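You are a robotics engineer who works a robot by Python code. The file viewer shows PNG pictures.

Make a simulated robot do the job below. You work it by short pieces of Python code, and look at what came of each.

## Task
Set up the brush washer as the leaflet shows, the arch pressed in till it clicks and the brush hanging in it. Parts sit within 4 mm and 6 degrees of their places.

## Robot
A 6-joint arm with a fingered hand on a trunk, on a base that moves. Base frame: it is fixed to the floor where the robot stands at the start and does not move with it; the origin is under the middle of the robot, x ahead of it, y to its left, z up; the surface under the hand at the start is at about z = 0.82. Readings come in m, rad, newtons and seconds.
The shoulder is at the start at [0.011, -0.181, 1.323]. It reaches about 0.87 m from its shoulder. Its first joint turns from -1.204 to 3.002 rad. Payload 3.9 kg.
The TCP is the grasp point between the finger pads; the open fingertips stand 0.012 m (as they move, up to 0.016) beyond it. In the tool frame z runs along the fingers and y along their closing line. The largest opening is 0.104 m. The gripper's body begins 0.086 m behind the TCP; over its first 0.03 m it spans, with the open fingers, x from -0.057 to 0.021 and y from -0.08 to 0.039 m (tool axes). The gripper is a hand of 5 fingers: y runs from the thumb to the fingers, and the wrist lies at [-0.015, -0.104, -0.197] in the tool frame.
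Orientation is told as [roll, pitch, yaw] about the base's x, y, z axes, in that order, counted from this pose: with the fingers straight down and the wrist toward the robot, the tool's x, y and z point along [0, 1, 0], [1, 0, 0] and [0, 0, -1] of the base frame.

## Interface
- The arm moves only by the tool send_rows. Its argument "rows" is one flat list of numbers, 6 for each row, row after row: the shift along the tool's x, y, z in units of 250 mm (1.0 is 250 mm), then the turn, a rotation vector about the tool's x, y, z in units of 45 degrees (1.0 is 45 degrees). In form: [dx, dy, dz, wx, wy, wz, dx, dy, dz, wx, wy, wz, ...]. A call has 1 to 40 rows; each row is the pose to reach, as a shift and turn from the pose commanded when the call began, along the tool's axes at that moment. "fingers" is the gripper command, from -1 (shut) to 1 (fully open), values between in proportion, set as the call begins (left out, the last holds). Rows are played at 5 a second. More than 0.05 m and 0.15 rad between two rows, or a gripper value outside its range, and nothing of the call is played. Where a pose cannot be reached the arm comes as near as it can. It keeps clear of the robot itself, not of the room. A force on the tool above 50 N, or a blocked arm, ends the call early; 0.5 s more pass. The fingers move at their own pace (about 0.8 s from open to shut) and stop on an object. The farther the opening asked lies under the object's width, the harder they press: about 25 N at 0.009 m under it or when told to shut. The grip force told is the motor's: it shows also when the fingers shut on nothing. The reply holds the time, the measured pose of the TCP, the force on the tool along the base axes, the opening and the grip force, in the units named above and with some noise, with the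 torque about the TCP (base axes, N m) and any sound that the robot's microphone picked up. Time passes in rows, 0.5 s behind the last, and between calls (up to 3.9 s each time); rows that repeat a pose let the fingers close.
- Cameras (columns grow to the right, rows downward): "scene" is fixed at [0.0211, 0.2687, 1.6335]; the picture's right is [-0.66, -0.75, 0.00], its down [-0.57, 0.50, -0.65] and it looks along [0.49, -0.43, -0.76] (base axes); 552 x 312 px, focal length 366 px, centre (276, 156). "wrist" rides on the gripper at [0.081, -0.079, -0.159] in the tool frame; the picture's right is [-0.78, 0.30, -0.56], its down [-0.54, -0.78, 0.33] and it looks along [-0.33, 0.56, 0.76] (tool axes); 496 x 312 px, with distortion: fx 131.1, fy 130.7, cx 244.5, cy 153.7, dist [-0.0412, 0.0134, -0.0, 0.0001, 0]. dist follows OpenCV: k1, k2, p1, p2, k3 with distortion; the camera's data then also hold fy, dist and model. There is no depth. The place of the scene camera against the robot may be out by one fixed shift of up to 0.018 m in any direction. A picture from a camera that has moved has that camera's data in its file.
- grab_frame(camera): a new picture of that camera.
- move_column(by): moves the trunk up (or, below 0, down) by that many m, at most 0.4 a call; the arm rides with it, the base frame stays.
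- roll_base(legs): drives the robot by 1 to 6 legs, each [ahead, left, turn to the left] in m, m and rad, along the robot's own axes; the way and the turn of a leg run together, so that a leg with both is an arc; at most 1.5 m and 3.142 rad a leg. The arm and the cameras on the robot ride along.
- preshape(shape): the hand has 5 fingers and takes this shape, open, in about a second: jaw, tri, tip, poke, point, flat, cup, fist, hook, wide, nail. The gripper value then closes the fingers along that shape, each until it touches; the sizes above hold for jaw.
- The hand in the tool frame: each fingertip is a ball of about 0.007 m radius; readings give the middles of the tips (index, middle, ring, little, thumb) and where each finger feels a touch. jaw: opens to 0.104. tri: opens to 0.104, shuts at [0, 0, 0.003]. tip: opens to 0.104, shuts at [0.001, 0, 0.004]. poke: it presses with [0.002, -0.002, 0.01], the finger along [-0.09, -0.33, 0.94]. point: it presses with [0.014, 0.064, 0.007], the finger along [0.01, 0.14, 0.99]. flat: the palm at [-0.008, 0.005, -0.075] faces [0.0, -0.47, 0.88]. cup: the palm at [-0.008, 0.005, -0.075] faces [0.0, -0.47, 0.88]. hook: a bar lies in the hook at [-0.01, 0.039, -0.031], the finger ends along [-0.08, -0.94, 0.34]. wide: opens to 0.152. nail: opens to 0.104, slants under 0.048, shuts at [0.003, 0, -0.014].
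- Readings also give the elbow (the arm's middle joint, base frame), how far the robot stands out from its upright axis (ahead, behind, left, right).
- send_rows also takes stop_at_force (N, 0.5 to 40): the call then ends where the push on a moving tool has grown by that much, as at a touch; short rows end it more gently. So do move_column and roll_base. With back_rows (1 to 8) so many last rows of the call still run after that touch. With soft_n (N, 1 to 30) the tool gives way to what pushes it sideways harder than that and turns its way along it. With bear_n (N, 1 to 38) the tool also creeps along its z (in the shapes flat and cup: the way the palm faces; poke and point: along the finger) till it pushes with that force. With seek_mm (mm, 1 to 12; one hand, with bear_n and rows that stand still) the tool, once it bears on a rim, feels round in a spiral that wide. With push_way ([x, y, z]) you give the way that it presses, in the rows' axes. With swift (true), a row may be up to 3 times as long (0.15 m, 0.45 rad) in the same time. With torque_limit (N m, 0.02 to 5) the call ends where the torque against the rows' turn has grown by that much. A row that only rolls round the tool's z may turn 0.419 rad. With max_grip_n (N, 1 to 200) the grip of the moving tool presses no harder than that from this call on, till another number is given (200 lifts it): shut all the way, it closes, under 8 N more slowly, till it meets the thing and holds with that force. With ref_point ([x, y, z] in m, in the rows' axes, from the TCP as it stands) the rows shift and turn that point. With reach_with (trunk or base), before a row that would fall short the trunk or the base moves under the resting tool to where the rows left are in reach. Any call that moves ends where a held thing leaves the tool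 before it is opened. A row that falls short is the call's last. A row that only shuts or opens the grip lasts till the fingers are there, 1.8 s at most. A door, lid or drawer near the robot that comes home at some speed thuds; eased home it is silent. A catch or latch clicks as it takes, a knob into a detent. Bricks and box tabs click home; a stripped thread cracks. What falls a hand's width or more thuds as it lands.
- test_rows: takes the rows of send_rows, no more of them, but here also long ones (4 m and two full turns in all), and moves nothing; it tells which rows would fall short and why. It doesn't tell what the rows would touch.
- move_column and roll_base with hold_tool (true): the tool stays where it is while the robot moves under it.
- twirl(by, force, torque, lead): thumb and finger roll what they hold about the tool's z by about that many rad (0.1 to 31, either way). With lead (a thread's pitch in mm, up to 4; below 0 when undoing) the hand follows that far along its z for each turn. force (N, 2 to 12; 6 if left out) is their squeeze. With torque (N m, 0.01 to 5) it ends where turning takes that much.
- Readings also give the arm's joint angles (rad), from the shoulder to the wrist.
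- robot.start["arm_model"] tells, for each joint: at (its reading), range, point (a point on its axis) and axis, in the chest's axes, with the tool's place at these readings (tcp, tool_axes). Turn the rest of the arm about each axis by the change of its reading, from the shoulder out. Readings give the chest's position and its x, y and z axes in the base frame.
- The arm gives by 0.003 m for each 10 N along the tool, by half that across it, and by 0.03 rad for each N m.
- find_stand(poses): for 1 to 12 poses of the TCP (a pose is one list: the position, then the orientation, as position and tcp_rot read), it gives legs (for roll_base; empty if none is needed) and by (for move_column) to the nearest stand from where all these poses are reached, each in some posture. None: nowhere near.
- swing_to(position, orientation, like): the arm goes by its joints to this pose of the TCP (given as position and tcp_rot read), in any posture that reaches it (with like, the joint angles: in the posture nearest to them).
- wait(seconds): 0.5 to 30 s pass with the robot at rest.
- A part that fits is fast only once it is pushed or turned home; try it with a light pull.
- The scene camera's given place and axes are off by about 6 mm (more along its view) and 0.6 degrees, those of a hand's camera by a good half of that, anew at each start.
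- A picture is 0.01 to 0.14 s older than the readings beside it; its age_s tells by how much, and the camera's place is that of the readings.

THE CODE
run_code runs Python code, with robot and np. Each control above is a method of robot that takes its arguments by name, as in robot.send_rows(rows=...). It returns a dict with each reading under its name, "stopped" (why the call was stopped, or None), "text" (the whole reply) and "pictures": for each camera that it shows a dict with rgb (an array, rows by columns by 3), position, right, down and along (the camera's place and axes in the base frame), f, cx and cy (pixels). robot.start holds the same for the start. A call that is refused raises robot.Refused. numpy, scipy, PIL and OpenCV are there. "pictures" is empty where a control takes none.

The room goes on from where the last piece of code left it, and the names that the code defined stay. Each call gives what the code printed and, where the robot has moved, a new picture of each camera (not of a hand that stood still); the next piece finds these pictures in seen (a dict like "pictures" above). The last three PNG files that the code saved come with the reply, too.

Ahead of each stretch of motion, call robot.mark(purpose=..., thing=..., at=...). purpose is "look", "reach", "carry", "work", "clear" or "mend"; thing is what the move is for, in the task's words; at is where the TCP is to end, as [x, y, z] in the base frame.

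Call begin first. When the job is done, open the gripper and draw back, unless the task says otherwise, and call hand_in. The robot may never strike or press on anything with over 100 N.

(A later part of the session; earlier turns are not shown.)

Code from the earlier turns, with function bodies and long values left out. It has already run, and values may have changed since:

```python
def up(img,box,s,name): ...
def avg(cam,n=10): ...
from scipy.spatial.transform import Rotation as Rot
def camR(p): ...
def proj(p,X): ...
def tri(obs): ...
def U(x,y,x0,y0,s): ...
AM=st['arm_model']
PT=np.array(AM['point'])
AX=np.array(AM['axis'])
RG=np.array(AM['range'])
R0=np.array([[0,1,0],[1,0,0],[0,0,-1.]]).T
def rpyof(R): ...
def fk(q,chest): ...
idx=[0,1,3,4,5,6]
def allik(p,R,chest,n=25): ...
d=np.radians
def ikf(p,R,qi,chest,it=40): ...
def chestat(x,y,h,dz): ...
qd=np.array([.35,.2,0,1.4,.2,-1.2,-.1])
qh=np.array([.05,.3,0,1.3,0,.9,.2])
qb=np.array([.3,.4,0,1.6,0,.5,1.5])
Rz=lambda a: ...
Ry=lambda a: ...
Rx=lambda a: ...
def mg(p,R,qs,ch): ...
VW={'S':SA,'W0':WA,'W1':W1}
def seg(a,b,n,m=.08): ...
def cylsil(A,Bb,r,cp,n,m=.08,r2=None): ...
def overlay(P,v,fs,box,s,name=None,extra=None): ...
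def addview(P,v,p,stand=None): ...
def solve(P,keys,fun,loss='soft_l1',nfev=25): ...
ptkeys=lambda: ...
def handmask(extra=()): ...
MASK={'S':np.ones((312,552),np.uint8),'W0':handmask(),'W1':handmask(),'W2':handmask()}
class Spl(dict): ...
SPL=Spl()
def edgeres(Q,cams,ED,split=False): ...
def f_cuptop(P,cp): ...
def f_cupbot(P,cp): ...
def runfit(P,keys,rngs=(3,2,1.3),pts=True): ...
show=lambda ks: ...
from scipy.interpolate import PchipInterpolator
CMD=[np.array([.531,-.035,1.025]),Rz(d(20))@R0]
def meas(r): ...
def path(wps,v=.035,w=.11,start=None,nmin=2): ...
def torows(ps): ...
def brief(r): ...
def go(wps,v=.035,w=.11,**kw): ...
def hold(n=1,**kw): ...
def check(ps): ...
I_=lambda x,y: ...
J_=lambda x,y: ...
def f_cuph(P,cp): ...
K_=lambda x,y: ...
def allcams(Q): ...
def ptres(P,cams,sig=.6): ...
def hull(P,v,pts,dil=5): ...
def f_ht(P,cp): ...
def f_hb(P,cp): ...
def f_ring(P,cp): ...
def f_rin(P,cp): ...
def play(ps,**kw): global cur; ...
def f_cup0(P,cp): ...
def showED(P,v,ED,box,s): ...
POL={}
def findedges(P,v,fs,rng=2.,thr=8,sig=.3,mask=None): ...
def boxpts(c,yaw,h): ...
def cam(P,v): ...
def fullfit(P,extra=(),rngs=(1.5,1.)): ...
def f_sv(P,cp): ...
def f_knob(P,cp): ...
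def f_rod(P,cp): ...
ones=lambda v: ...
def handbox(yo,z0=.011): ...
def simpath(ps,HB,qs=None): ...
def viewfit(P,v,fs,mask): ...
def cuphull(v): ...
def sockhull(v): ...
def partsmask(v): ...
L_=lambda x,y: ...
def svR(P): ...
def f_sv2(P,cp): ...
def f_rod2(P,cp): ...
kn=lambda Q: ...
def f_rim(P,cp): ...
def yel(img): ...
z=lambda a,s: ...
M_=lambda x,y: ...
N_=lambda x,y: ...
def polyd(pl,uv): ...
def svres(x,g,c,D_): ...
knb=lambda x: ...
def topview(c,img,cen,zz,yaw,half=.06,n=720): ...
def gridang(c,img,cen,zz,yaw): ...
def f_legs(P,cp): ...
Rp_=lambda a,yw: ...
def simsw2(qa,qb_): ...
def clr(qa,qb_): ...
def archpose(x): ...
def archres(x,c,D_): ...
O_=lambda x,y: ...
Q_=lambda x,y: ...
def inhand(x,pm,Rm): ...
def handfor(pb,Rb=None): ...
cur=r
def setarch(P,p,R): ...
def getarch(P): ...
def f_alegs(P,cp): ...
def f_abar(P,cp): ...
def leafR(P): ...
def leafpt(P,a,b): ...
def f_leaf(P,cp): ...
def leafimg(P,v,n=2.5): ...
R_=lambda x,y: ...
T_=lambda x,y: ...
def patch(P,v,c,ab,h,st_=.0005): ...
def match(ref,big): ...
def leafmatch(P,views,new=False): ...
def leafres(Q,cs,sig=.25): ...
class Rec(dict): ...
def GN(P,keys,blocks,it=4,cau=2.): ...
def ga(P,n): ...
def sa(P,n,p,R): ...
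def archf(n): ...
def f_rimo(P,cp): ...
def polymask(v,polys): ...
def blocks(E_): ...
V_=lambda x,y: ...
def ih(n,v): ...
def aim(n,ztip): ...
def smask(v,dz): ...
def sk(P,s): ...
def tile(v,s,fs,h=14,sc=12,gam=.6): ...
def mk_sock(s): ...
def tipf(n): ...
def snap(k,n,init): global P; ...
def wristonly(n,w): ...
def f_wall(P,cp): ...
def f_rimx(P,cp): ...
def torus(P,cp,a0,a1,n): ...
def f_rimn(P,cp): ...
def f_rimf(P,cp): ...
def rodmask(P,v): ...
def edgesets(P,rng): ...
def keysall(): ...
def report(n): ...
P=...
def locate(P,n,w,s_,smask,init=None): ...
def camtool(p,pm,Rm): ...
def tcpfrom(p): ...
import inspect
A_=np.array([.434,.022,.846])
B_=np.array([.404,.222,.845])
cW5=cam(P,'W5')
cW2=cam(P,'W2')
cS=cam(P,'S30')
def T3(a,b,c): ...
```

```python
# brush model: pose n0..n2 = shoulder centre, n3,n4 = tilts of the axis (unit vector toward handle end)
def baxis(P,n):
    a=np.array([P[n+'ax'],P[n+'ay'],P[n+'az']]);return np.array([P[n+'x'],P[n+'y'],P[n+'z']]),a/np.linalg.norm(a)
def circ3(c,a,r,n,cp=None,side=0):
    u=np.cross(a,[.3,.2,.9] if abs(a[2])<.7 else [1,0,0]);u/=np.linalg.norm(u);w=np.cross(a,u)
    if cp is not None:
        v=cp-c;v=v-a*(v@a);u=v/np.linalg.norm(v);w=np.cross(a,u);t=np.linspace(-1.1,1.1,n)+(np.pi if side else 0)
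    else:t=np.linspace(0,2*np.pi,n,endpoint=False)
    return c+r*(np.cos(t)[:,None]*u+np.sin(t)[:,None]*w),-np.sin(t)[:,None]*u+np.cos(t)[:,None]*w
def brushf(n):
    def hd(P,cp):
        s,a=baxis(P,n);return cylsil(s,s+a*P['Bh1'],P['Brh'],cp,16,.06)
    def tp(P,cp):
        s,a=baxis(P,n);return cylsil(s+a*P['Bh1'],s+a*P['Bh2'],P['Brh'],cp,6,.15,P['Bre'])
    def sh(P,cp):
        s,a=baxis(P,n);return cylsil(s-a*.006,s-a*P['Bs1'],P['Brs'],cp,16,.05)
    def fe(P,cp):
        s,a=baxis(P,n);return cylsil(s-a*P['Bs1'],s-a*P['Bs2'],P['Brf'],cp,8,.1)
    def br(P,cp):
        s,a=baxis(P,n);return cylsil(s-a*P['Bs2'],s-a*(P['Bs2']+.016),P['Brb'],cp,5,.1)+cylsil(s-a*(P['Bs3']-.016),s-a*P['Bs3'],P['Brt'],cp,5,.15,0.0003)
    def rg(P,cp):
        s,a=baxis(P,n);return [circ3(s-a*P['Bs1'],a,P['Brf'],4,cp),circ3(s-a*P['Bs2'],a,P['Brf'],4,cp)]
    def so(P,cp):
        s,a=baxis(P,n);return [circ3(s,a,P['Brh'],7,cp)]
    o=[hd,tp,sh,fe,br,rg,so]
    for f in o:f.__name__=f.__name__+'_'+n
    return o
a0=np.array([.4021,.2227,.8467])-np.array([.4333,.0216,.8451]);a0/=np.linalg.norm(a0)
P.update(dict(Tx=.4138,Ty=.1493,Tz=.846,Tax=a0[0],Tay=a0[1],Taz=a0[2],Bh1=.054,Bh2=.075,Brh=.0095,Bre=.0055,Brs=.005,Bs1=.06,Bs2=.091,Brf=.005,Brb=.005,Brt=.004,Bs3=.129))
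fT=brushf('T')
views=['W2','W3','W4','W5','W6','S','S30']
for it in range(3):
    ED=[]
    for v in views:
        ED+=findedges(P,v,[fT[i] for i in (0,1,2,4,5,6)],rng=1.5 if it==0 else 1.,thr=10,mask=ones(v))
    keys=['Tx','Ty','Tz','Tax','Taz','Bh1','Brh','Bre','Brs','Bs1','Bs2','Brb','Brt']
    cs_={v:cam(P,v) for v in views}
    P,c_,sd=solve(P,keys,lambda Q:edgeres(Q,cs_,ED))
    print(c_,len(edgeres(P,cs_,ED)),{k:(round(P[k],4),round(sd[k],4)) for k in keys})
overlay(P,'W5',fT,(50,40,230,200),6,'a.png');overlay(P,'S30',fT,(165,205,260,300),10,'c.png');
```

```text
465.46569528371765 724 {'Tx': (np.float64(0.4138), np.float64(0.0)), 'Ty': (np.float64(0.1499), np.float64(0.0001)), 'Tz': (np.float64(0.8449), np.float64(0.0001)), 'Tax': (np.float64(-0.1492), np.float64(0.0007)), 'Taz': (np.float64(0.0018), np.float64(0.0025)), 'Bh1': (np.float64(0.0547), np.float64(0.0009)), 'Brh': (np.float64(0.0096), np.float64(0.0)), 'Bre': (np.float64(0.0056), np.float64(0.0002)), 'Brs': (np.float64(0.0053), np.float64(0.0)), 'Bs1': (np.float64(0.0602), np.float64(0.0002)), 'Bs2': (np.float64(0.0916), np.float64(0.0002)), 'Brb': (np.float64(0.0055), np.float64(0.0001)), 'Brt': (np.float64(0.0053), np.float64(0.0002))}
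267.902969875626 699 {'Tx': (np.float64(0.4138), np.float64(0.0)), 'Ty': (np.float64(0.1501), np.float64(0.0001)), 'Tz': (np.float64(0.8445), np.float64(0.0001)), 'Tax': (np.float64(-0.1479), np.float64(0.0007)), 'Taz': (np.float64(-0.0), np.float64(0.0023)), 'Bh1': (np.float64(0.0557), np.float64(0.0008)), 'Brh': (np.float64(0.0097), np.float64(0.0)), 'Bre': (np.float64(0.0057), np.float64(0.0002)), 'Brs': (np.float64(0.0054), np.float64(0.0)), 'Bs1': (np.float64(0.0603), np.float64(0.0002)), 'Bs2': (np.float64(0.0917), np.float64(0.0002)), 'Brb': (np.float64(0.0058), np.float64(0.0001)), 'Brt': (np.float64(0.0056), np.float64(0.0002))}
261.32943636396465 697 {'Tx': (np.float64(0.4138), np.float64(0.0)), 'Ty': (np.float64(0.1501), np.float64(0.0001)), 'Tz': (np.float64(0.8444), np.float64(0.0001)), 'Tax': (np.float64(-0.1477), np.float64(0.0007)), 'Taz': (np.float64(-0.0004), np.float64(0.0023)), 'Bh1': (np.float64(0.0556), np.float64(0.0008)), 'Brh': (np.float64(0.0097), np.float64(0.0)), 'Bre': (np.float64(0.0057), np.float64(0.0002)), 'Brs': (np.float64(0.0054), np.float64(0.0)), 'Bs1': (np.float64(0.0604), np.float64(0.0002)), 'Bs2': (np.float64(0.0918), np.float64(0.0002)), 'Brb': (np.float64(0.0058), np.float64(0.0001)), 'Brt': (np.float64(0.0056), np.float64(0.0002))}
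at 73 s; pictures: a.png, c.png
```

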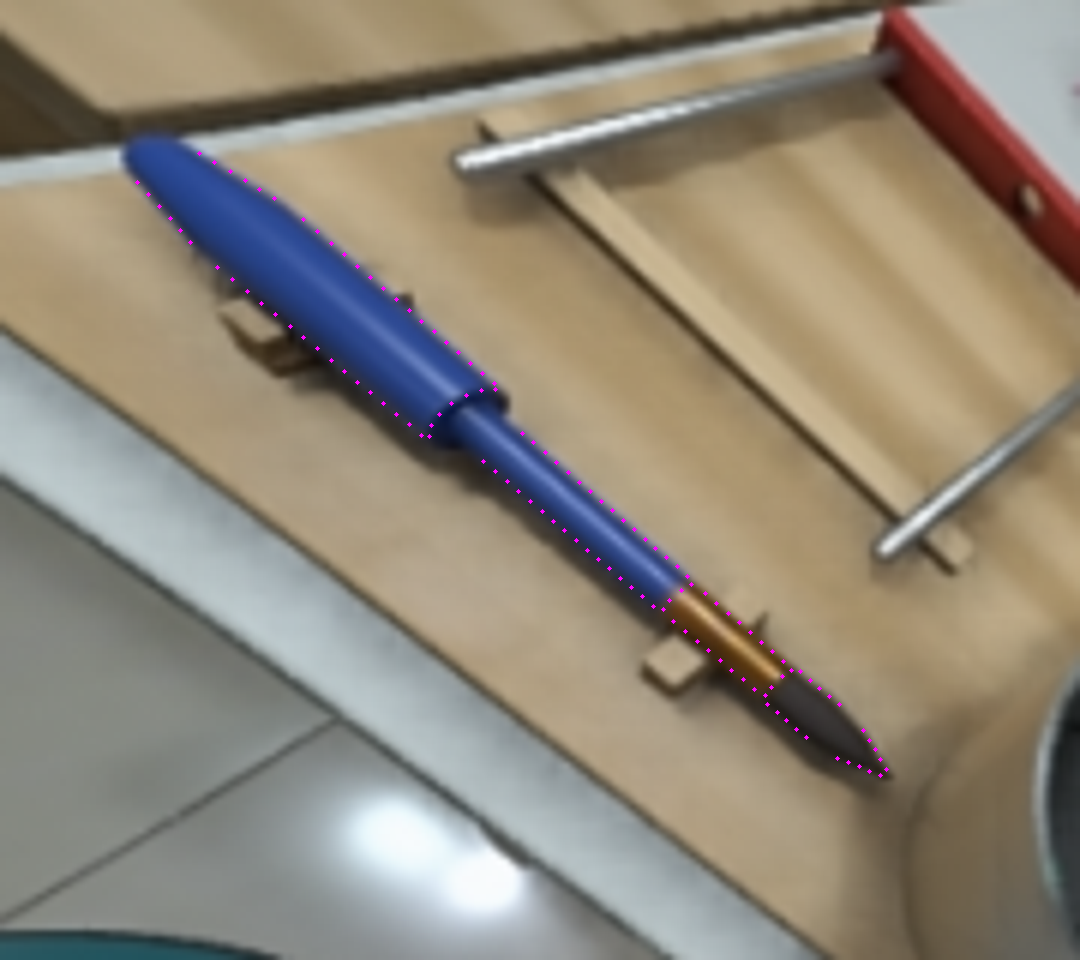

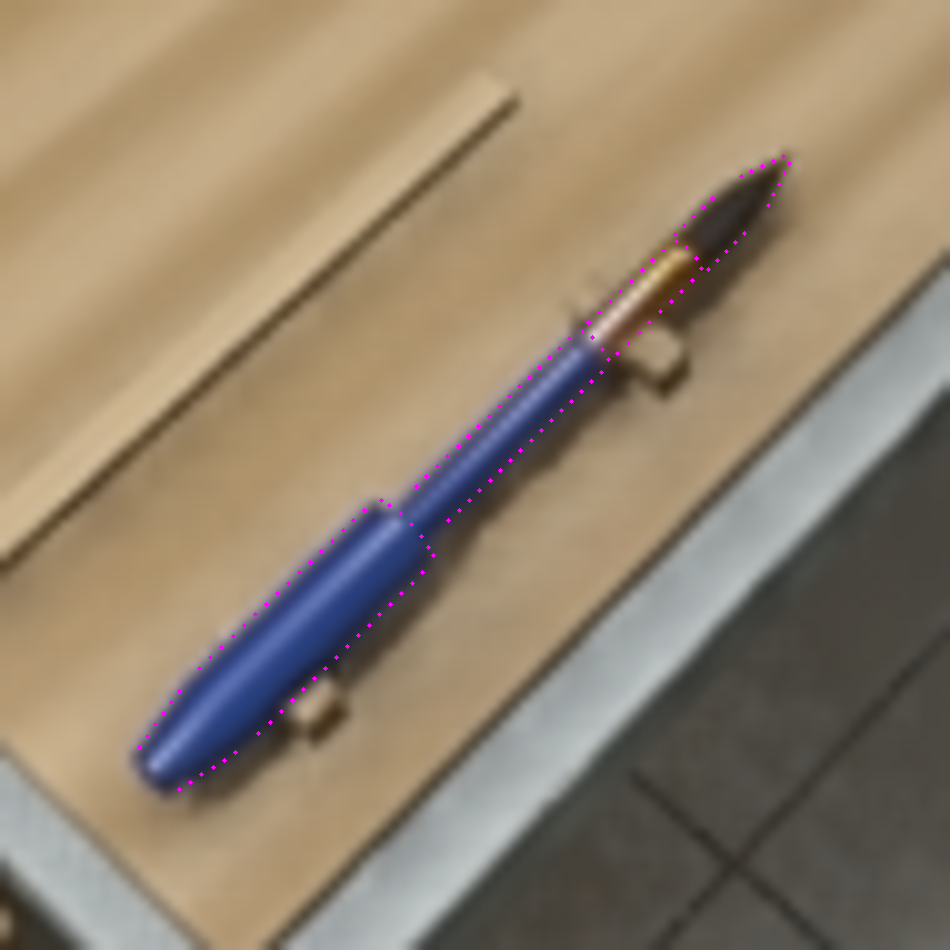

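```python
print(np.round(qd,2),np.round(qh,2),np.round(qb,2))
print([ (j['range'] if isinstance(j,dict) else j) for j in AM['joints']] if 'joints' in AM else AM.keys())
sT,aT=baxis(P,'T');aT[2]=0;aT/=np.linalg.norm(aT);yawT=np.arctan2(-aT[0],aT[1]);print(np.degrees(yawT))
def Rg(pitch,roll):return Rz(yawT)@Ry(d(pitch))@Rx(d(-roll))@R0
def Rp(a,roll):return Rz(d(a))@Rx(d(90-roll))@R0
print(Rg(20,20).round(2),Rp(-90,20).round(2))
print(robot.find_stand(poses=[list(sT+aT*.02)+list(rpyof(Rg(0,15))),[.5353,-.2968,1.04]+list(rpyof(Rp(-100,15))),[.5353,-.2968,1.19]+list(rpyof(Rp(-100,15)))]))
```

```text
[ 0.35  0.2   0.    1.4   0.2  -1.2  -0.1 ] [0.05 0.3  0.   1.3  0.   0.9  0.2 ] [0.3 0.4 0.  1.6 0.  0.5 1.5]
dict_keys(['at', 'range', 'point', 'axis', 'slides', 'tcp', 'tool_axes'])
8.503156145541736
[[-0.25  0.93 -0.27]
 [ 0.91  0.14 -0.39]
 [-0.32 -0.34 -0.88]] [[ 0.34  0.    0.94]
 [ 0.   -1.    0.  ]
 [ 0.94  0.   -0.34]]
{'stopped': None, 'text': 'legs: [[-0.15, 0.075, 0.0]]\nby: -0.2', 'legs': [[-0.15, 0.075, 0.0]], 'by': -0.2, 'pictures': {}}
at 73 s; pictures: scene, wrist
```

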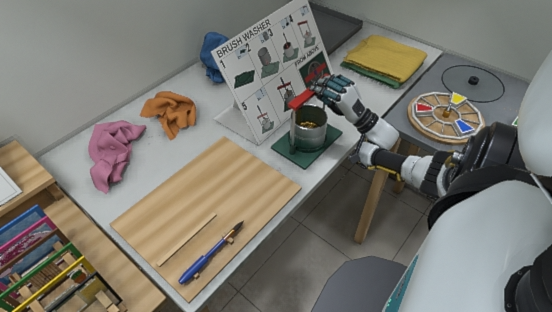

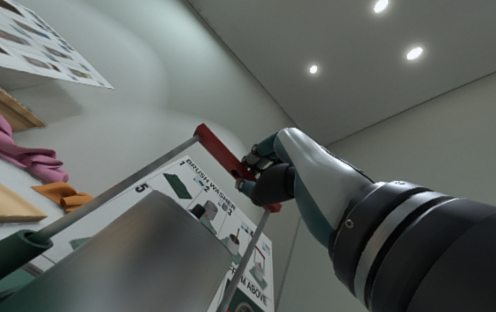

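```python
print(np.round(RG,2).tolist(), np.round(AX,2).tolist(), np.round(PT,3).tolist())
G_=sT+aT*.02
H_=np.array([.5353,-.2968,1.018])
def grasp_m(ch,pitch,roll):
    best=(-2,None)
    for qs in (qd,):
        m1,q=mg(G_,Rg(pitch,roll),qs,ch)
        if m1>best[0]:best=(m1,q)
    return best
def place_m(ch,a,roll):
    m1,q1=mg(H_+[0,0,.02],Rp(a,roll),qb,ch);m2,q2=mg(H_+[0,0,.17],Rp(a,roll),q1 if m1>-1 else qb,ch)
    return min(m1,m2),q1,q2
import itertools,time
t0=time.time()
for h in (.3,.5,.7,.9):
  for (x,y) in ((-.027,.108),(-.027,.2),(-.1,.108)):
    ch=chestat(x,y,h,0)
    print(h,x,y,[(p,r,round(grasp_m(ch,p,r)[0],2)) for p in(-20,0,20) for r in(0,20)], np.round(grasp_m(ch,0,0)[1],2))
for h in (-.3,-.1,.1,.3):
  for (x,y) in ((-.027,.108),(-.027,.2),(-.1,.108)):
    ch=chestat(x,y,h,0)
    print(h,x,y,[(a,r,round(place_m(ch,a,r)[0],2)) for a in(-70,-90,-110) for r in(0,20)], np.round(place_m(ch,-90,0)[1],2))
print(time.time()-t0)
```

```text
[[-1.15, 2.97], [-0.4, 2.57], [0.0, 0.0], [0.03, 2.51], [-2.86, 2.86], [-2.01, 2.01], [-3.0, 3.0]] [[0.0, -1.0, 0.0], [-0.78, 0.0, 0.63], [0.0, 0.0, 0.0], [0.53, 0.55, 0.65], [0.75, 0.06, -0.66], [0.25, -0.95, 0.19], [0.6, -0.0, -0.8]] [[0.039, -0.106, 0.002], [0.039, -0.176, 0.002], [0.073, -0.259, 0.044], [0.175, -0.453, 0.124], [0.26, -0.472, 0.072], [0.43, -0.518, -0.052], [0.463, -0.519, -0.096]]
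0.3 -0.027 0.108 [(-20, 0, np.float64(-0.18)), (-20, 20, np.float64(-0.18)), (0, 0, np.float64(-0.15)), (0, 20, np.float64(-0.23)), (20, 0, np.float64(-0.04)), (20, 20, np.float64(-0.14))] [-0.03 -0.55  0.    1.69 -0.61 -1.    0.1 ]
0.3 -0.027 0.2 [(-20, 0, np.float64(0.05)), (-20, 20, np.float64(-0.03)), (0, 0, np.float64(0.09)), (0, 20, np.float64(-0.07)), (20, 0, np.float64(0.18)), (20, 20, np.float64(0.02))] [-0.1  -0.31  0.    1.88 -0.35 -1.13  0.06]
0.3 -0.1 0.108 [(-20, 0, np.float64(-0.02)), (-20, 20, np.float64(-0.06)), (0, 0, np.float64(0.01)), (0, 20, np.float64(-0.07)), (20, 0, np.float64(0.09)), (20, 20, np.float64(-0.0))] [ 0.19 -0.39  0.    1.48 -0.51 -1.05  0.21]
0.5 -0.027 0.108 [(-20, 0, np.float64(-0.01)), (-20, 20, np.float64(-0.06)), (0, 0, np.float64(0.03)), (0, 20, np.float64(-0.07)), (20, 0, np.float64(0.15)), (20, 20, np.float64(0.03))] [-0.08 -0.37  0.    1.82 -0.55 -1.1   0.29]
0.5 -0.027 0.2 [(-20, 0, np.float64(0.24)), (-20, 20, np.float64(0.12)), (0, 0, np.float64(0.3)), (0, 20, np.float64(0.11)), (20, 0, np.float64(0.4)), (20, 20, np.float64(0.21))] [-0.21 -0.1   0.    1.99 -0.3  -1.17  0.33]
0.5 -0.1 0.108 [(-20, 0, np.float64(0.15)), (-20, 20, np.float64(0.08)), (0, 0, np.float64(0.2)), (0, 20, np.float64(0.09)), (20, 0, np.float64(0.29)), (20, 20, np.float64(0.17))] [ 0.11 -0.2   0.    1.64 -0.42 -1.14  0.37]
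0.7 -0.027 0.108 [(-20, 0, np.float64(0.17)), (-20, 20, np.float64(0.08)), (0, 0, np.float64(0.23)), (0, 20, np.float64(0.1)), (20, 0, np.float64(0.38)), (20, 20, np.float64(0.22))] [-0.18 -0.17  0.    1.93 -0.48 -1.18  0.52]
0.7 -0.027 0.2 [(-20, 0, np.float64(0.45)), (-20, 20, np.float64(0.27)), (0, 0, np.float64(0.42)), (0, 20, np.float64(0.31)), (20, 0, np.float64(0.42)), (20, 20, np.float64(0.33))] [-0.39  0.14  0.    2.09 -0.25 -1.18  0.68]
0.7 -0.1 0.108 [(-20, 0, np.float64(0.35)), (-20, 20, np.float64(0.24)), (0, 0, np.float64(0.42)), (0, 20, np.float64(0.27)), (20, 0, np.float64(0.43)), (20, 20, np.float64(0.36))] [-0.01  0.02  0.    1.78 -0.33 -1.21  0.59]
0.9 -0.027 0.108 [(-20, 0, np.float64(0.35)), (-20, 20, np.float64(0.22)), (0, 0, np.float64(0.45)), (0, 20, np.float64(0.29)), (20, 0, np.float64(0.38)), (20, 20, np.float64(0.26))] [-0.32  0.05  0.    2.04 -0.41 -1.25  0.82]
0.9 -0.027 0.2 [(-20, 0, np.float64(0.43)), (-20, 20, np.float64(0.42)), (0, 0, np.float64(0.36)), (0, 20, np.float64(0.48)), (20, 0, np.float64(0.35)), (20, 20, np.float64(0.27))] [-0.63  0.41  0.    2.16 -0.25 -1.16  1.12]
0.9 -0.1 0.108 [(-20, 0, np.float64(0.55)), (-20, 20, np.float64(0.41)), (0, 0, np.float64(0.61)), (0, 20, np.float64(0.48)), (20, 0, np.float64(0.44)), (20, 20, np.float64(0.3))] [-0.2   0.27  0.    1.9  -0.22 -1.26  0.89]
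-0.3 -0.027 0.108 [(-70, 0, np.float64(0.45)), (-70, 20, np.float64(0.44)), (-90, 0, np.float64(0.11)), (-90, 20, np.float64(0.23)), (-110, 0, np.float64(0.27)), (-110, 20, np.float64(0.11))] [ 0.27  0.11  0.    1.58  2.34  0.44 -0.7 ]
-0.3 -0.027 0.2 [(-70, 0, np.float64(-1.27)), (-70, 20, np.float64(0.65)), (-90, 0, np.float64(-0.07)), (-90, 20, np.float64(0.49)), (-110, 0, np.float64(0.48)), (-110, 20, np.float64(0.35))] [ 0.37  0.3   0.    1.4   2.45  0.35 -0.62]
-0.3 -0.1 0.108 [(-70, 0, np.float64(0.39)), (-70, 20, np.float64(0.38)), (-90, 0, np.float64(0.22)), (-90, 20, np.float64(0.23)), (-110, 0, np.float64(0.23)), (-110, 20, np.float64(0.15))] [ 0.5   0.02  0.    1.26  2.09  0.39 -0.53]
-0.1 -0.027 0.108 [(-70, 0, np.float64(-1.03)), (-70, 20, np.float64(0.57)), (-90, 0, np.float64(0.12)), (-90, 20, np.float64(0.53)), (-110, 0, np.float64(0.5)), (-110, 20, np.float64(0.38))] [ 0.13  0.36  0.    1.73  2.32  0.66 -0.47]
-0.1 -0.027 0.2 [(-70, 0, -1), (-70, 20, np.float64(0.74)), (-90, 0, np.float64(-0.02)), (-90, 20, np.float64(0.7)), (-110, 0, np.float64(0.4)), (-110, 20, np.float64(0.11))] [ 0.18  0.56  0.    1.56  2.41  0.56 -0.33]
-0.1 -0.1 0.108 [(-70, 0, -1), (-70, 20, np.float64(0.63)), (-90, 0, np.float64(0.19)), (-90, 20, np.float64(0.48)), (-110, 0, np.float64(0.45)), (-110, 20, np.float64(0.48))] [ 0.36  0.26  0.    1.44  2.22  0.56 -0.46]
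0.1 -0.027 0.108 [(-70, 0, np.float64(0.05)), (-70, 20, -1), (-90, 0, np.float64(0.07)), (-90, 20, np.float64(-0.35)), (-110, 0, np.float64(0.46)), (-110, 20, np.float64(0.16))] [-0.06  0.65  0.    1.84  2.35  0.92 -0.2 ]
0.1 -0.027 0.2 [(-70, 0, -1), (-70, 20, -1), (-90, 0, np.float64(-0.03)), (-90, 20, np.float64(-0.53)), (-110, 0, np.float64(0.22)), (-110, 20, np.float64(-0.15))] [-0.08  0.86  0.    1.68  2.42  0.83  0.02]
0.1 -0.1 0.108 [(-70, 0, np.float64(-0.17)), (-70, 20, np.float64(0.72)), (-90, 0, np.float64(0.14)), (-90, 20, np.float64(-0.2)), (-110, 0, np.float64(0.57)), (-110, 20, np.float64(0.3))] [ 0.19  0.52  0.    1.58  2.3   0.77 -0.28]
0.3 -0.027 0.108 [(-70, 0, -1), (-70, 20, -1), (-90, 0, -1), (-90, 20, -1), (-110, 0, np.float64(0.16)), (-110, 20, np.float64(-0.29))] [-0.35  0.99  0.    1.92  2.45  1.24  0.15]
0.3 -0.027 0.2 [(-70, 0, -1), (-70, 20, -1), (-90, 0, -1), (-90, 20, -1), (-110, 0, np.float64(-0.33)), (-110, 20, -1)] [-0.49  1.23  0.    1.75  2.53  1.17  0.46]
0.3 -0.1 0.108 [(-70, 0, -1), (-70, 20, -1), (-90, 0, np.float64(-0.01)), (-90, 20, np.float64(-0.46)), (-110, 0, np.float64(0.34)), (-110, 20, np.float64(-0.0))] [-0.06  0.83  0.    1.69  2.41  1.03 -0.02]
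0.7417519092559814
at 73 s; pictures: none, as the robot has not moved
```

```python
for h,x,y in ((0,-.027,.108),(0.2,-.1,.108),(-.2,-.027,.108)):
  ch=chestat(x,y,h,0)
  for a in (-60,-82,-110,-130):
    for roll in (0,25):
        o=[]
        for zz in (.02,.17):
            o.append([np.round(q[idx],2).tolist() for q in allik(H_+[0,0,zz],Rp(a,roll),ch,14)])
        print(h,a,roll,o[0],'|',o[1])
```

```text
0 -60 0 [[0.0, 0.79, 1.38, -2.47, -0.13, -1.44], [-0.02, 0.81, 1.64, 2.54, 0.18, -0.16]] | [[0.01, 0.77, 1.8, -0.24, -0.33, 2.58]]
0 -60 25 [[0.04, 0.95, 1.6, -2.63, 0.44, -1.37], [0.03, 0.6, 1.74, 0.14, -0.58, 1.8]] | [[0.17, 1.25, 1.78, -2.42, 0.68, -1.25], [0.15, 0.87, 1.99, 0.34, -0.91, 1.92]]
0 -82 0 [[0.03, 0.42, 1.42, -1.37, -0.46, -2.89], [0.01, 0.6, 1.78, 2.43, 0.65, -0.3]] | [[0.13, 0.46, 1.85, -0.61, -0.73, 2.55]]
0 -82 25 [[0.11, 0.34, 1.72, -0.45, -0.84, 2.13]] | [[-0.7, 2.17, 2.04, 0.08, -1.06, -2.59], [0.33, 0.44, 1.98, -0.21, -1.27, 1.9]]
0 -110 0 [[0.18, 0.24, 1.71, 2.0, 1.06, -0.37]] | [[0.32, 0.38, 2.0, 2.3, 1.29, -0.74], [0.34, 0.14, 1.64, -1.18, -1.06, 2.67]]
0 -110 25 [[0.28, 0.35, 1.81, 2.48, 1.39, -0.9], [0.3, 0.1, 1.49, -0.98, -1.17, 2.45]] | [[0.5, 0.45, 1.99, 2.62, 1.68, -1.16], [0.52, 0.1, 1.72, -0.87, -1.42, 2.07]]
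0 -130 0 [[0.39, 0.06, 1.45, 1.7, 1.35, -0.28], [0.43, 0.04, 0.99, -1.56, -1.32, -2.99]] | [[0.48, 0.1, 1.79, 1.82, 1.42, -0.71], [0.52, 0.04, 1.36, -1.46, -1.35, 2.83]]
0 -130 25 [[0.45, 0.15, 1.6, 2.11, 1.59, -0.79], [0.49, 0.01, 1.2, -1.19, -1.44, 2.7]] | [[0.64, 0.18, 1.81, 2.11, 1.77, -1.14], [0.67, 0.02, 1.42, -1.17, -1.59, 2.32]]
0.2 -60 0 [[-0.02, 0.89, 1.18, -2.17, -0.26, -1.6], [-0.06, 0.92, 1.54, 2.25, 0.31, 0.26]] | [[-0.16, 1.15, 1.53, -0.97, -0.33, -2.56], [-0.21, 1.48, 1.8, 2.73, 0.58, 0.33]]
0.2 -60 25 [[-0.03, 1.13, 1.48, -2.78, 0.4, -1.01], [-0.04, 0.81, 1.56, -0.03, -0.46, 2.21]] | [[-0.19, 1.74, 1.67, -2.64, 0.47, -0.5]]
0.2 -82 0 [[0.05, 0.58, 1.27, -1.29, -0.57, -2.77], [0.02, 0.76, 1.64, 2.41, 0.76, -0.1]] | [[0.08, 0.74, 1.69, -0.65, -0.8, 2.91]]
0.2 -82 25 [[0.09, 0.58, 1.57, -0.43, -0.86, 2.41]] | [[0.25, 0.77, 1.85, -0.13, -1.22, 2.21], [-0.61, 1.92, 1.9, 0.13, -1.04, -2.81]]
0.2 -110 0 [[0.26, 0.44, 1.53, 2.1, 1.19, -0.24], [0.29, 0.33, 1.12, -1.33, -1.06, -2.98]] | [[0.35, 0.63, 1.83, 2.39, 1.41, -0.56], [0.38, 0.39, 1.49, -1.06, -1.18, 2.81]]
0.2 -110 25 [[0.33, 0.57, 1.62, 2.59, 1.44, -0.73], [0.35, 0.32, 1.34, -0.85, -1.25, 2.6]] | [[0.53, 0.71, 1.8, 2.74, 1.7, -0.97], [0.54, 0.38, 1.57, -0.73, -1.49, 2.25], [-0.82, 2.47, 1.88, 0.82, -1.3, -2.4]]
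0.2 -130 0 [[0.5, 0.28, 1.23, 1.84, 1.45, -0.17], [0.55, 0.22, 0.76, -1.42, -1.38, -2.89]] | [[0.56, 0.37, 1.6, 1.96, 1.56, -0.59], [0.6, 0.27, 1.17, -1.31, -1.44, 2.93]]
0.2 -130 25 [[0.55, 0.38, 1.38, 2.26, 1.65, -0.64], [0.58, 0.22, 1.0, -1.03, -1.49, 2.81]] | [[0.71, 0.45, 1.6, 2.27, 1.83, -0.97], [0.74, 0.26, 1.24, -1.01, -1.65, 2.45]]
-0.2 -60 0 [[0.25, 0.29, 1.22, -0.82, 0.2, 2.67], [0.22, 0.28, 1.54, 0.73, -0.21, 1.14]] | [[0.33, 0.64, 1.55, -2.22, 0.33, -1.83], [0.32, 0.35, 1.8, 0.36, -0.54, 1.6], [-1.05, 2.47, 1.58, -0.75, -1.06, -1.53]]
-0.2 -60 25 [[0.3, 0.56, 1.43, -2.41, 0.54, -2.04], [0.29, 0.27, 1.65, 0.29, -0.71, 1.29]] | [[0.5, 0.69, 1.65, -2.45, 0.91, -1.81], [0.49, 0.34, 1.86, 0.31, -1.11, 1.38]]
-0.2 -82 0 [[0.21, 0.21, 1.28, -1.63, -0.26, -2.87], [0.19, 0.33, 1.63, 2.54, 0.41, -0.67]] | [[0.34, 0.08, 1.73, -0.52, -0.59, 2.1]]
-0.2 -82 25 [[0.29, 0.05, 1.58, -0.46, -0.74, 1.81]] | [[0.52, 0.05, 1.82, -0.32, -1.17, 1.59]]
-0.2 -110 0 [[0.3, -0.02, 1.57, 1.84, 0.84, -0.42]] | [[0.45, -0.11, 1.48, -1.35, -0.87, 2.66], [0.42, 0.04, 1.87, 2.18, 1.03, -0.88]]
-0.2 -110 25 [[0.39, 0.05, 1.69, 2.33, 1.18, -1.05], [0.41, -0.13, 1.32, -1.14, -1.0, 2.42]] | [[0.59, 0.08, 1.88, 2.43, 1.46, -1.34], [0.61, -0.17, 1.55, -1.01, -1.24, 2.02]]
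-0.2 -130 0 [[0.51, -0.16, 1.26, 1.51, 1.2, -0.21], [0.56, -0.13, 0.78, -1.76, -1.25, -2.9]] | [[0.57, -0.18, 1.63, 1.66, 1.22, -0.68], [0.61, -0.18, 1.18, -1.63, -1.22, 2.9]]
-0.2 -130 25 [[0.56, -0.11, 1.44, 1.94, 1.41, -0.8], [0.6, -0.18, 1.0, -1.35, -1.32, 2.74]] | [[0.72, -0.12, 1.65, 1.96, 1.57, -1.15], [0.76, -0.22, 1.23, -1.3, -1.46, 2.37]]
at 73 s; pictures: none, as the robot has not moved
```

```python
qb2=np.array([.11,.4,0,1.7,-.45,-.85,2.2])
def place_m(ch,a,roll):
    m1,q1=mg(H_+[0,0,.02],Rp(a,roll),qb2,ch);m2,q2=mg(H_+[0,0,.17],Rp(a,roll),q1 if m1>-1 else qb2,ch)
    if q1[5]>-.4 or q2[5]>-.4: return -1,q1,q2
    return min(m1,m2,q1[3]-.3),q1,q2
out=[]
t0=time.time()
for dz in (0,-.1,-.2):
 for h in (0,.15,.3,.45):
  for x in (-.03,-.1,-.17,-.24):
   for y in (.11,.18,.25,.32):
    ch=chestat(x,y,h,dz)
    g=[grasp_m(ch,p,18)[0] for p in (0,15)]
    if max(g)<0.05:continue
    pl=max((place_m(ch,a,18)[0],a) for a in (-82,-95,-110))
    out.append((round(min(max(g),pl[0]),2),dz,h,x,y,np.round(g,2).tolist(),round(pl[0],2),pl[1]))
out.sort(key=lambda o:-o[0])
for dz in (0,-.1,-.2):
    for o in [o for o in out if o[1]==dz][:10]:print([float(a) if np.isscalar(a) else a for a in o])
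print(time.time()-t0)
```

```text
[0.18, 0.0, 0.3, -0.17, 0.18, [0.16, 0.19], 0.18, -82.0]
[0.15, 0.0, 0.15, -0.17, 0.25, [0.15, 0.17], 0.15, -95.0]
[0.15, 0.0, 0.3, -0.24, 0.11, [0.15, -1.0], 0.25, -82.0]
[0.14, 0.0, 0.15, -0.1, 0.32, [0.23, 0.25], 0.14, -95.0]
[0.12, 0.0, 0.45, -0.24, 0.11, [0.27, 0.3], 0.12, -82.0]
[0.1, 0.0, 0.15, -0.1, 0.25, [0.06, 0.1], 0.22, -95.0]
[0.1, 0.0, 0.3, -0.1, 0.18, [0.05, 0.1], 0.11, -110.0]
[0.09, 0.0, 0.3, -0.17, 0.11, [0.05, 0.09], 0.28, -82.0]
[0.08, 0.0, 0.3, -0.17, 0.25, [0.29, 0.31], 0.08, -95.0]
[0.07, 0.0, 0.0, -0.1, 0.32, [0.09, 0.11], 0.07, -110.0]
[0.39, -0.1, 0.3, -0.17, 0.32, [0.46, 0.39], 0.39, -95.0]
[0.37, -0.1, 0.45, -0.24, 0.25, [0.52, 0.47], 0.37, -82.0]
[0.36, -0.1, 0.3, -0.24, 0.25, [0.34, 0.36], 0.37, -95.0]
[0.32, -0.1, 0.45, -0.24, 0.18, [0.37, 0.4], 0.32, -82.0]
[0.3, -0.1, 0.3, -0.17, 0.25, [0.26, 0.3], 0.38, -82.0]
[0.29, -0.1, 0.15, -0.17, 0.32, [0.27, 0.29], 0.48, -95.0]
[0.28, -0.1, 0.45, -0.24, 0.11, [0.24, 0.28], 0.38, -82.0]
[0.24, -0.1, 0.3, -0.24, 0.18, [0.21, 0.24], 0.67, -82.0]
[0.22, -0.1, 0.15, -0.1, 0.32, [0.19, 0.22], 0.58, -82.0]
[0.19, -0.1, 0.45, -0.17, 0.11, [0.13, 0.19], 0.28, -110.0]
[0.41, -0.2, 0.45, -0.24, 0.25, [0.41, 0.23], 0.54, -95.0]
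[0.4, -0.2, 0.45, -0.24, 0.32, [0.4, 0.21], 0.43, -95.0]
[0.36, -0.2, 0.45, -0.24, 0.18, [0.36, 0.28], 0.53, -95.0]
[0.34, -0.2, 0.3, -0.17, 0.32, [0.34, 0.13], 0.73, -82.0]
[0.33, -0.2, 0.3, -0.24, 0.25, [0.33, 0.33], 0.65, -82.0]
[0.28, -0.2, 0.45, -0.24, 0.11, [0.22, 0.28], 0.59, -95.0]
[0.25, -0.2, 0.15, -0.17, 0.32, [0.25, 0.23], 0.7, -82.0]
[0.25, -0.2, 0.45, -0.17, 0.18, [0.25, 0.14], 0.35, -110.0]
[0.24, -0.2, 0.3, -0.17, 0.25, [0.24, 0.18], 0.57, -95.0]
[0.23, -0.2, 0.3, -0.24, 0.18, [0.19, 0.23], 0.86, -82.0]
3.636730909347534
at 73 s; pictures: none, as the robot has not moved
```

```python
G_=sT+aT*.018
out=[]
for h in (.2,.25,.3,.35,.4,.45):
  for x in (-.12,-.15,-.18,-.21):
   for y in (.11,.14,.17,.2,.23):
    ch=chestat(x,y,h,0)
    g,qg=grasp_m(ch,5,20)
    if g<0.08:continue
    pl=max((place_m(ch,a,20)[0],a) for a in (-75,-82,-90,-100))
    out.append((round(min(g,pl[0]),2),h,x,y,round(g,2),round(pl[0],2),pl[1],np.round(qg[idx],2).tolist(),np.round(place_m(ch,pl[1],20)[1][idx],2).tolist(),np.round(place_m(ch,pl[1],20)[2][idx],2).tolist()))
out.sort(key=lambda o:-o[0])
for o in out[:14]:print([float(a) if np.isscalar(a) else a for a in o])
```

```text
[0.24, 0.3, -0.21, 0.2, 0.24, 0.24, -90.0, [0.53, -0.16, 1.0, -0.6, -1.07, 0.24], [0.46, 0.66, 0.82, -0.7, -0.54, 2.76], [0.53, 0.79, 1.21, -0.26, -0.88, 2.31]]
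[0.24, 0.35, -0.21, 0.17, 0.24, 0.28, -82.0, [0.54, -0.16, 0.98, -0.63, -1.08, 0.3], [0.29, 0.74, 0.98, -0.55, -0.5, 2.73], [0.32, 0.94, 1.35, -0.09, -0.85, 2.38]]
[0.24, 0.35, -0.21, 0.2, 0.28, 0.24, -82.0, [0.5, -0.12, 1.06, -0.57, -1.1, 0.24], [0.31, 0.78, 0.89, -0.55, -0.41, 2.76], [0.31, 0.99, 1.29, -0.04, -0.77, 2.38]]
[0.22, 0.3, -0.18, 0.23, 0.26, 0.22, -90.0, [0.4, -0.14, 1.22, -0.55, -1.13, 0.16], [0.31, 0.75, 0.94, -0.59, -0.56, 2.78], [0.34, 0.94, 1.31, -0.14, -0.89, 2.42]]
[0.22, 0.4, -0.21, 0.14, 0.24, 0.22, -75.0, [0.55, -0.17, 0.95, -0.65, -1.09, 0.36], [0.14, 0.83, 1.09, -0.48, -0.46, 2.78], [0.06, 1.15, 1.46, 0.01, -0.76, 2.6]]
[0.21, 0.25, -0.18, 0.23, 0.21, 0.28, -90.0, [0.42, -0.19, 1.17, -0.59, -1.1, 0.14], [0.41, 0.68, 0.89, -0.64, -0.52, 2.72], [0.47, 0.82, 1.27, -0.2, -0.87, 2.3]]
[0.21, 0.3, -0.18, 0.2, 0.21, 0.29, -82.0, [0.43, -0.2, 1.15, -0.62, -1.11, 0.2], [0.24, 0.77, 1.04, -0.5, -0.48, 2.71], [0.25, 1.0, 1.4, -0.04, -0.82, 2.41]]
[0.2, 0.25, -0.21, 0.2, 0.2, 0.26, -90.0, [0.56, -0.21, 0.94, -0.63, -1.03, 0.23], [0.54, 0.6, 0.76, -0.77, -0.5, 2.74], [0.62, 0.69, 1.16, -0.31, -0.86, 2.24]]
[0.2, 0.35, -0.18, 0.17, 0.2, 0.2, -90.0, [0.44, -0.2, 1.13, -0.65, -1.13, 0.26], [0.2, 0.74, 1.15, -0.56, -0.74, 2.8], [0.24, 0.96, 1.48, -0.18, -1.05, 2.53]]
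[0.19, 0.25, -0.21, 0.23, 0.24, 0.19, -90.0, [0.52, -0.16, 1.01, -0.57, -1.05, 0.18], [0.59, 0.64, 0.63, -0.82, -0.41, 2.81], [0.64, 0.74, 1.08, -0.27, -0.79, 2.23]]
[0.19, 0.3, -0.21, 0.17, 0.19, 0.35, -82.0, [0.57, -0.21, 0.92, -0.66, -1.05, 0.3], [0.39, 0.67, 0.94, -0.58, -0.47, 2.65], [0.45, 0.82, 1.31, -0.13, -0.84, 2.24]]
[0.19, 0.3, -0.21, 0.23, 0.29, 0.19, -90.0, [0.49, -0.11, 1.07, -0.53, -1.08, 0.19], [0.5, 0.7, 0.71, -0.73, -0.45, 2.81], [0.54, 0.83, 1.13, -0.22, -0.81, 2.3]]
[0.19, 0.35, -0.21, 0.14, 0.19, 0.36, -75.0, [0.58, -0.21, 0.88, -0.69, -1.06, 0.36], [0.25, 0.75, 1.06, -0.47, -0.43, 2.64], [0.27, 0.97, 1.42, -0.0, -0.79, 2.34]]
[0.19, 0.4, -0.21, 0.11, 0.19, 0.27, -75.0, [0.61, -0.21, 0.84, -0.71, -1.07, 0.43], [0.14, 0.78, 1.16, -0.48, -0.53, 2.74], [0.13, 1.06, 1.51, -0.03, -0.85, 2.52]]
at 73 s; pictures: none, as the robot has not moved
```

```python
def emul(ps,st):
    x0,y0,h0=cur['robot x, y, heading'];x,y,h=st;M=Rz(h0-h)
    return [(M@(np.array(p)-[x,y,0])+[x0,y0,0],M@R) for p,R in ps]
def jpath(qs,ch,step=.11,vmax=.036):
    qs=np.array(qs);L=[]
    for a,b in zip(qs,qs[1:]):
        s=[fk(a+(b-a)*t,ch)[:2] for t in np.linspace(0,1,11)]
        L.append(sum(max(np.linalg.norm(y[0]-x[0])/vmax,Rot.from_matrix(x[1].T@y[1]).magnitude()/step) for x,y in zip(s,s[1:])))
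    T=np.r_[0,np.cumsum(L)];Q=PchipInterpolator(T,qs);n=int(np.ceil(T[-1]+1.5))
    while True:
        sp=np.minimum(np.minimum((np.arange(n)+1)/2.5,(n-np.arange(n))/2.5),1);ts=np.cumsum(sp)/sp.sum()*T[-1]
        o=[fk(Q(t),ch)[:2] for t in np.r_[0,ts]]
        if all(np.linalg.norm(y[0]-x[0])<.047 and Rot.from_matrix(x[1].T@y[1]).magnitude()<.143 for x,y in zip(o,o[1:])):return o[1:],[Q(t) for t in ts]
        n+=1
st=(-.21,.17,.35);ch=chestat(*st,0)
qn=np.array(cur['joint angles'])
qa=ikf(G_+[0,0,.09],Rg(5,20),qd,ch)[0];qg=ikf(G_,Rg(5,20),qa,ch)[0]
qhi=ikf(H_+[0,0,.17],Rp(-82,20),qb2,ch)[0];qlo=ikf(H_+[0,0,.02],Rp(-82,20),qhi,ch)[0]
print(np.round([qa,qg,qhi,qlo],2))
ps,_=jpath([qn,qa,qg],ch,.2,.07) if False else (None,None)
seq=[fk(qn+(qa-qn)*t,ch)[:2] for t in np.linspace(.1,1,16)]+[fk(qa+(qg-qa)*t,ch)[:2] for t in (.5,1)]+[fk(qa+(qhi-qa)*t,ch)[:2] for t in np.linspace(0,1,12)]+[fk(qhi+(qlo-qhi)*t,ch)[:2] for t in (.33,.66,1)]
check(emul(seq,st))
for p,R in seq:print(np.round(p,3),np.round(R[:,2],2))
```

```text
[[ 0.57 -0.19  0.    1.23 -0.59 -1.32  0.14]
 [ 0.54 -0.16  0.    0.98 -0.63 -1.08  0.3 ]
 [ 0.32  0.94  0.    1.35 -0.09 -0.85  2.38]
 [ 0.29  0.74  0.    0.98 -0.55 -0.5   2.73]]
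every row is in reach
fingertips at the last pose, as now bent (base frame): [[0.702, -0.405, 1.043], [0.695, -0.404, 1.027], [0.684, -0.4, 1.014], [0.669, -0.403, 1.003], [0.696, -0.384, 1.039]]
[ 0.413 -0.168  0.973] [ 0.97  0.22 -0.14]
[ 0.434 -0.139  0.947] [ 0.95  0.19 -0.25]
[ 0.452 -0.109  0.923] [ 0.92  0.17 -0.36]
[ 0.467 -0.079  0.903] [ 0.88  0.14 -0.46]
[ 0.479 -0.05   0.885] [ 0.83  0.11 -0.55]
[ 0.488 -0.022  0.871] [ 0.77  0.08 -0.63]
[0.493 0.005 0.861] [ 0.71  0.04 -0.7 ]
[0.496 0.03  0.854] [ 0.64 -0.   -0.77]
[0.496 0.054 0.852] [ 0.57 -0.05 -0.82]
[0.493 0.076 0.853] [ 0.49 -0.1  -0.87]
[0.487 0.095 0.858] [ 0.41 -0.15 -0.9 ]
[0.478 0.113 0.867] [ 0.33 -0.19 -0.92]
[0.466 0.129 0.879] [ 0.24 -0.24 -0.94]
[0.451 0.143 0.894] [ 0.15 -0.28 -0.95]
[0.433 0.156 0.913] [ 0.06 -0.32 -0.95]
[0.411 0.168 0.934] [-0.03 -0.35 -0.94]
[0.414 0.168 0.89 ] [-0.03 -0.35 -0.93]
[0.411 0.168 0.844] [-0.03 -0.35 -0.94]
[0.411 0.168 0.934] [-0.03 -0.35 -0.94]
[0.432 0.122 0.928] [-0.01 -0.26 -0.96]
[0.452 0.074 0.928] [ 0.04 -0.18 -0.98]
[0.47  0.026 0.934] [ 0.12 -0.11 -0.99]
[ 0.486 -0.022  0.946] [ 0.22 -0.04 -0.97]
[ 0.501 -0.069  0.965] [ 0.33  0.01 -0.94]
[ 0.513 -0.115  0.99 ] [ 0.45  0.05 -0.89]
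[ 0.523 -0.159  1.02 ] [ 0.57  0.08 -0.82]
[ 0.53  -0.2    1.056] [ 0.68  0.1  -0.72]
[ 0.534 -0.237  1.096] [ 0.79  0.12 -0.61]
[ 0.536 -0.269  1.141] [ 0.87  0.13 -0.48]
[ 0.535 -0.297  1.188] [ 0.93  0.13 -0.34]
[ 0.539 -0.307  1.146] [ 0.94  0.11 -0.32]
[ 0.539 -0.307  1.097] [ 0.94  0.11 -0.32]
[ 0.535 -0.297  1.038] [ 0.93  0.13 -0.34]
at 73 s; pictures: scene, wrist
```

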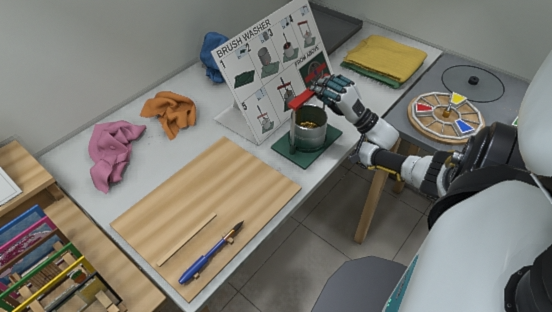

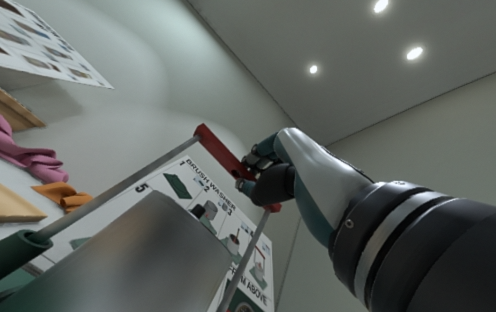

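```python
p0,R_=CMD[0].copy(),CMD[1].copy()
bk=-R_[:,2].copy();bk[2]=0;bk/=np.linalg.norm(bk)
tgt=p0+bk*.05
robot.mark(purpose='clear',thing='arch',at=tgt.tolist())
ps=[(p0,R_)]*3+[(p0+bk*s,R_) for s in (.008,.024,.041,.05)]
r=play(ps,fingers=-.1)
print(r['text'])
```

```text
{'stopped': None, 't': 76.0, 'position': [0.486, -0.3227, 1.0118], 'tcp_rot': [-1.707, -1.24, 1.913], 'wrist_force': [-0.1, -0.4, -0.2], 'ft_torque': [0.01, -0.05, 0.02], 'grip_width': 0.0462, 'grasp_force': 0.1, 'joint angles': [-0.257, 0.752, 0.0, 1.016, 0.466, 1.403, 0.079]}
fingertips: [[0.0057, 0.0304, 0.0038], [-0.0109, 0.0298, 0.0047], [-0.0275, 0.0307, 0.0001], [-0.0428, 0.0334, -0.0133], [-0.0004, -0.0312, 0.0033]]
joints allow a turn about the tool's z of: [2.269, -1.396]
t: 76.0
position: [0.486, -0.3227, 1.0118]
tcp_rot: [-1.707, -1.24, 1.913]
wrist_force: [-0.1, -0.4, -0.2]
ft_torque: [0.01, -0.05, 0.02]
grip_width: 0.0462
grasp_force: 0.1
shape: jaw
fingertips: [[0.0057, 0.0304, 0.0038], [-0.0109, 0.0298, 0.0047], [-0.0275, 0.0307, 0.0001], [-0.0428, 0.0334, -0.0133], [-0.0004, -0.0312, 0.0033]]
joint angles: [-0.257, 0.752, 0.0, 1.016, 0.466, 1.403, 0.079]
elbow: [0.0721, -0.2875, 1.083]
joints allow a turn about the tool's z of: [2.269, -1.396]
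trunk travel left (down, up): [-0.425, 0.032]
robot x, y, heading: [-0.0268, 0.1077, 0.3]
stands out: [0.378, 0.3, 0.297, 0.643]
chest position: [-0.0538, 0.0956, 1.3224]
chest axes: [[0.9556, 0.2946, -0.0027], [-0.2946, 0.9556, 0.0041], [0.0037, -0.0031, 1.0]]
at 76 s; pictures: scene, wrist
```

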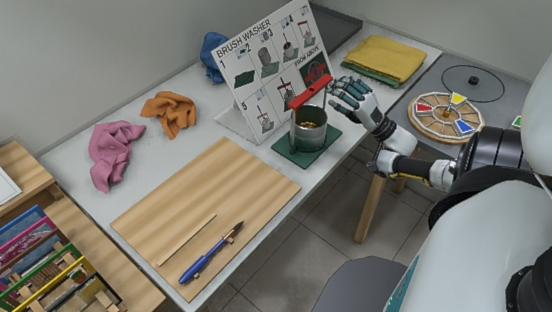

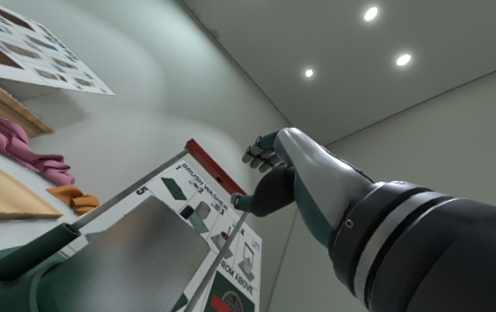

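```python
ps_,r_=avg('scene',16); pw_,r_=avg('wrist',8)
VW['S31']=ps_; addview(P,'W31',pw_)
fJ=archf('J')
overlay(P,'S31',fJ,(275,60,350,170),8,'a.png')
up(ps_['rgb'],(275,60,350,170),8,'b.png')
overlay(P,'W31',fJ,(0,120,280,312),4,'c.png');
```

```text
at 76 s; pictures: a.png, b.png, c.png
```

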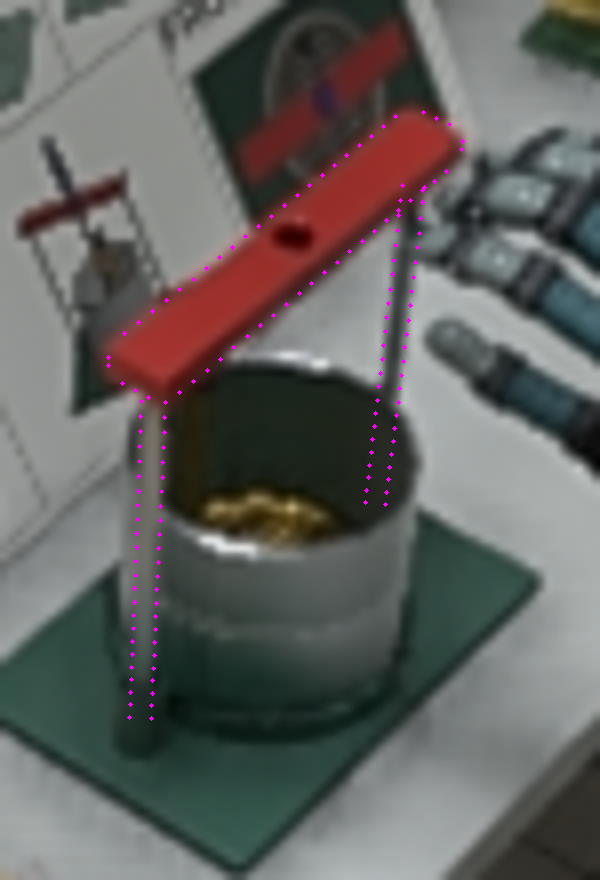

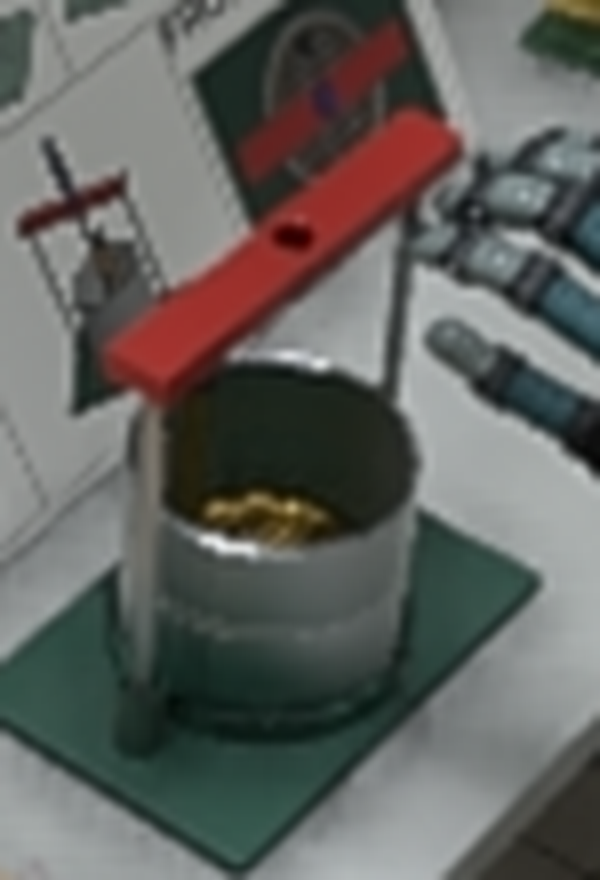

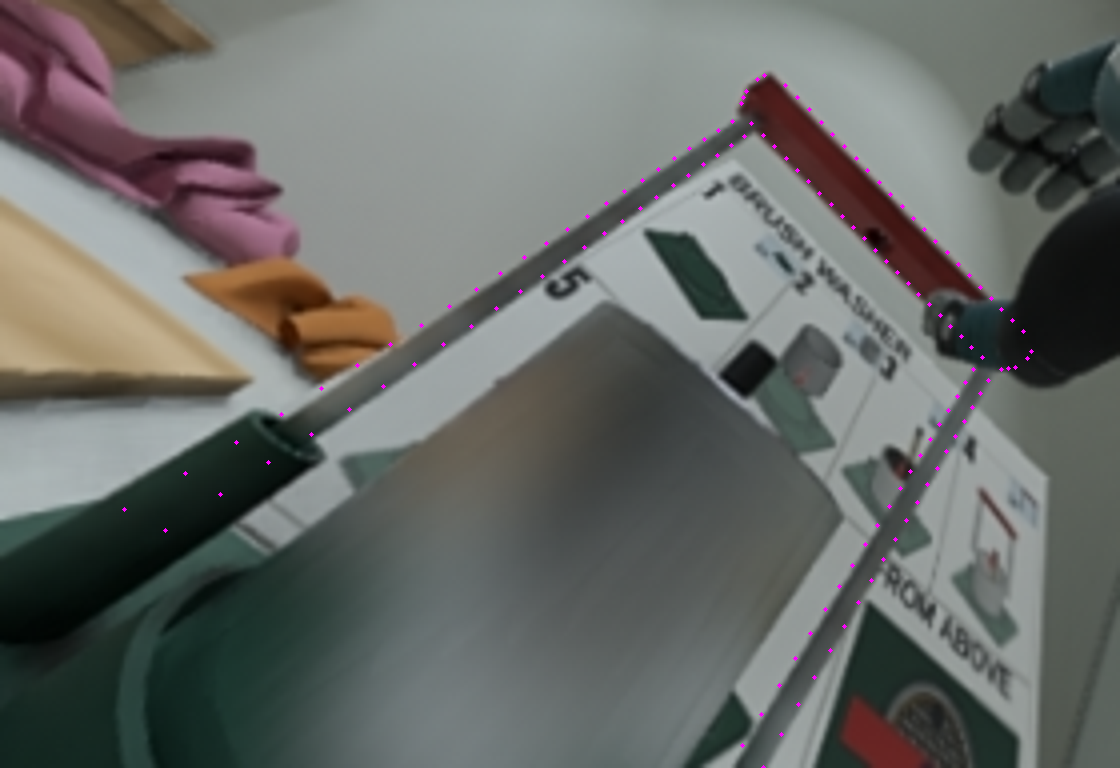

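```python
robot.mark(purpose='reach',thing='brush',at=G_.tolist())
r=robot.roll_base(legs=[[-.154,.117,.05]]);cur=r
print(r['text'])
```

```text
t: 78.2
position: [0.3285, -0.2302, 1.0116]
tcp_rot: [-1.709, -1.239, 1.967]
wrist_force: [-0.1, 0.1, -1.0]
ft_torque: [0.02, 0.0, 0.0]
grip_width: 0.0462
grasp_force: 0.0
shape: jaw
fingertips: [[0.0057, 0.0304, 0.0038], [-0.0109, 0.0298, 0.0047], [-0.0275, 0.0307, 0.0001], [-0.0428, 0.0334, -0.0133], [-0.0004, -0.0312, 0.0033]]
joint angles: [-0.257, 0.752, 0.0, 1.014, 0.464, 1.405, 0.079]
elbow: [-0.087, -0.2186, 1.083]
trunk travel left (down, up): [-0.425, 0.032]
robot x, y, heading: [-0.2083, 0.1725, 0.354]
stands out: [0.377, 0.326, 0.285, 0.642]
chest position: [-0.2347, 0.1576, 1.3233]
chest axes: [[0.9389, 0.3442, -0.002], [-0.3442, 0.9389, 0.0034], [0.003, -0.0025, 1.0]]
at 78 s; pictures: scene, wrist
```

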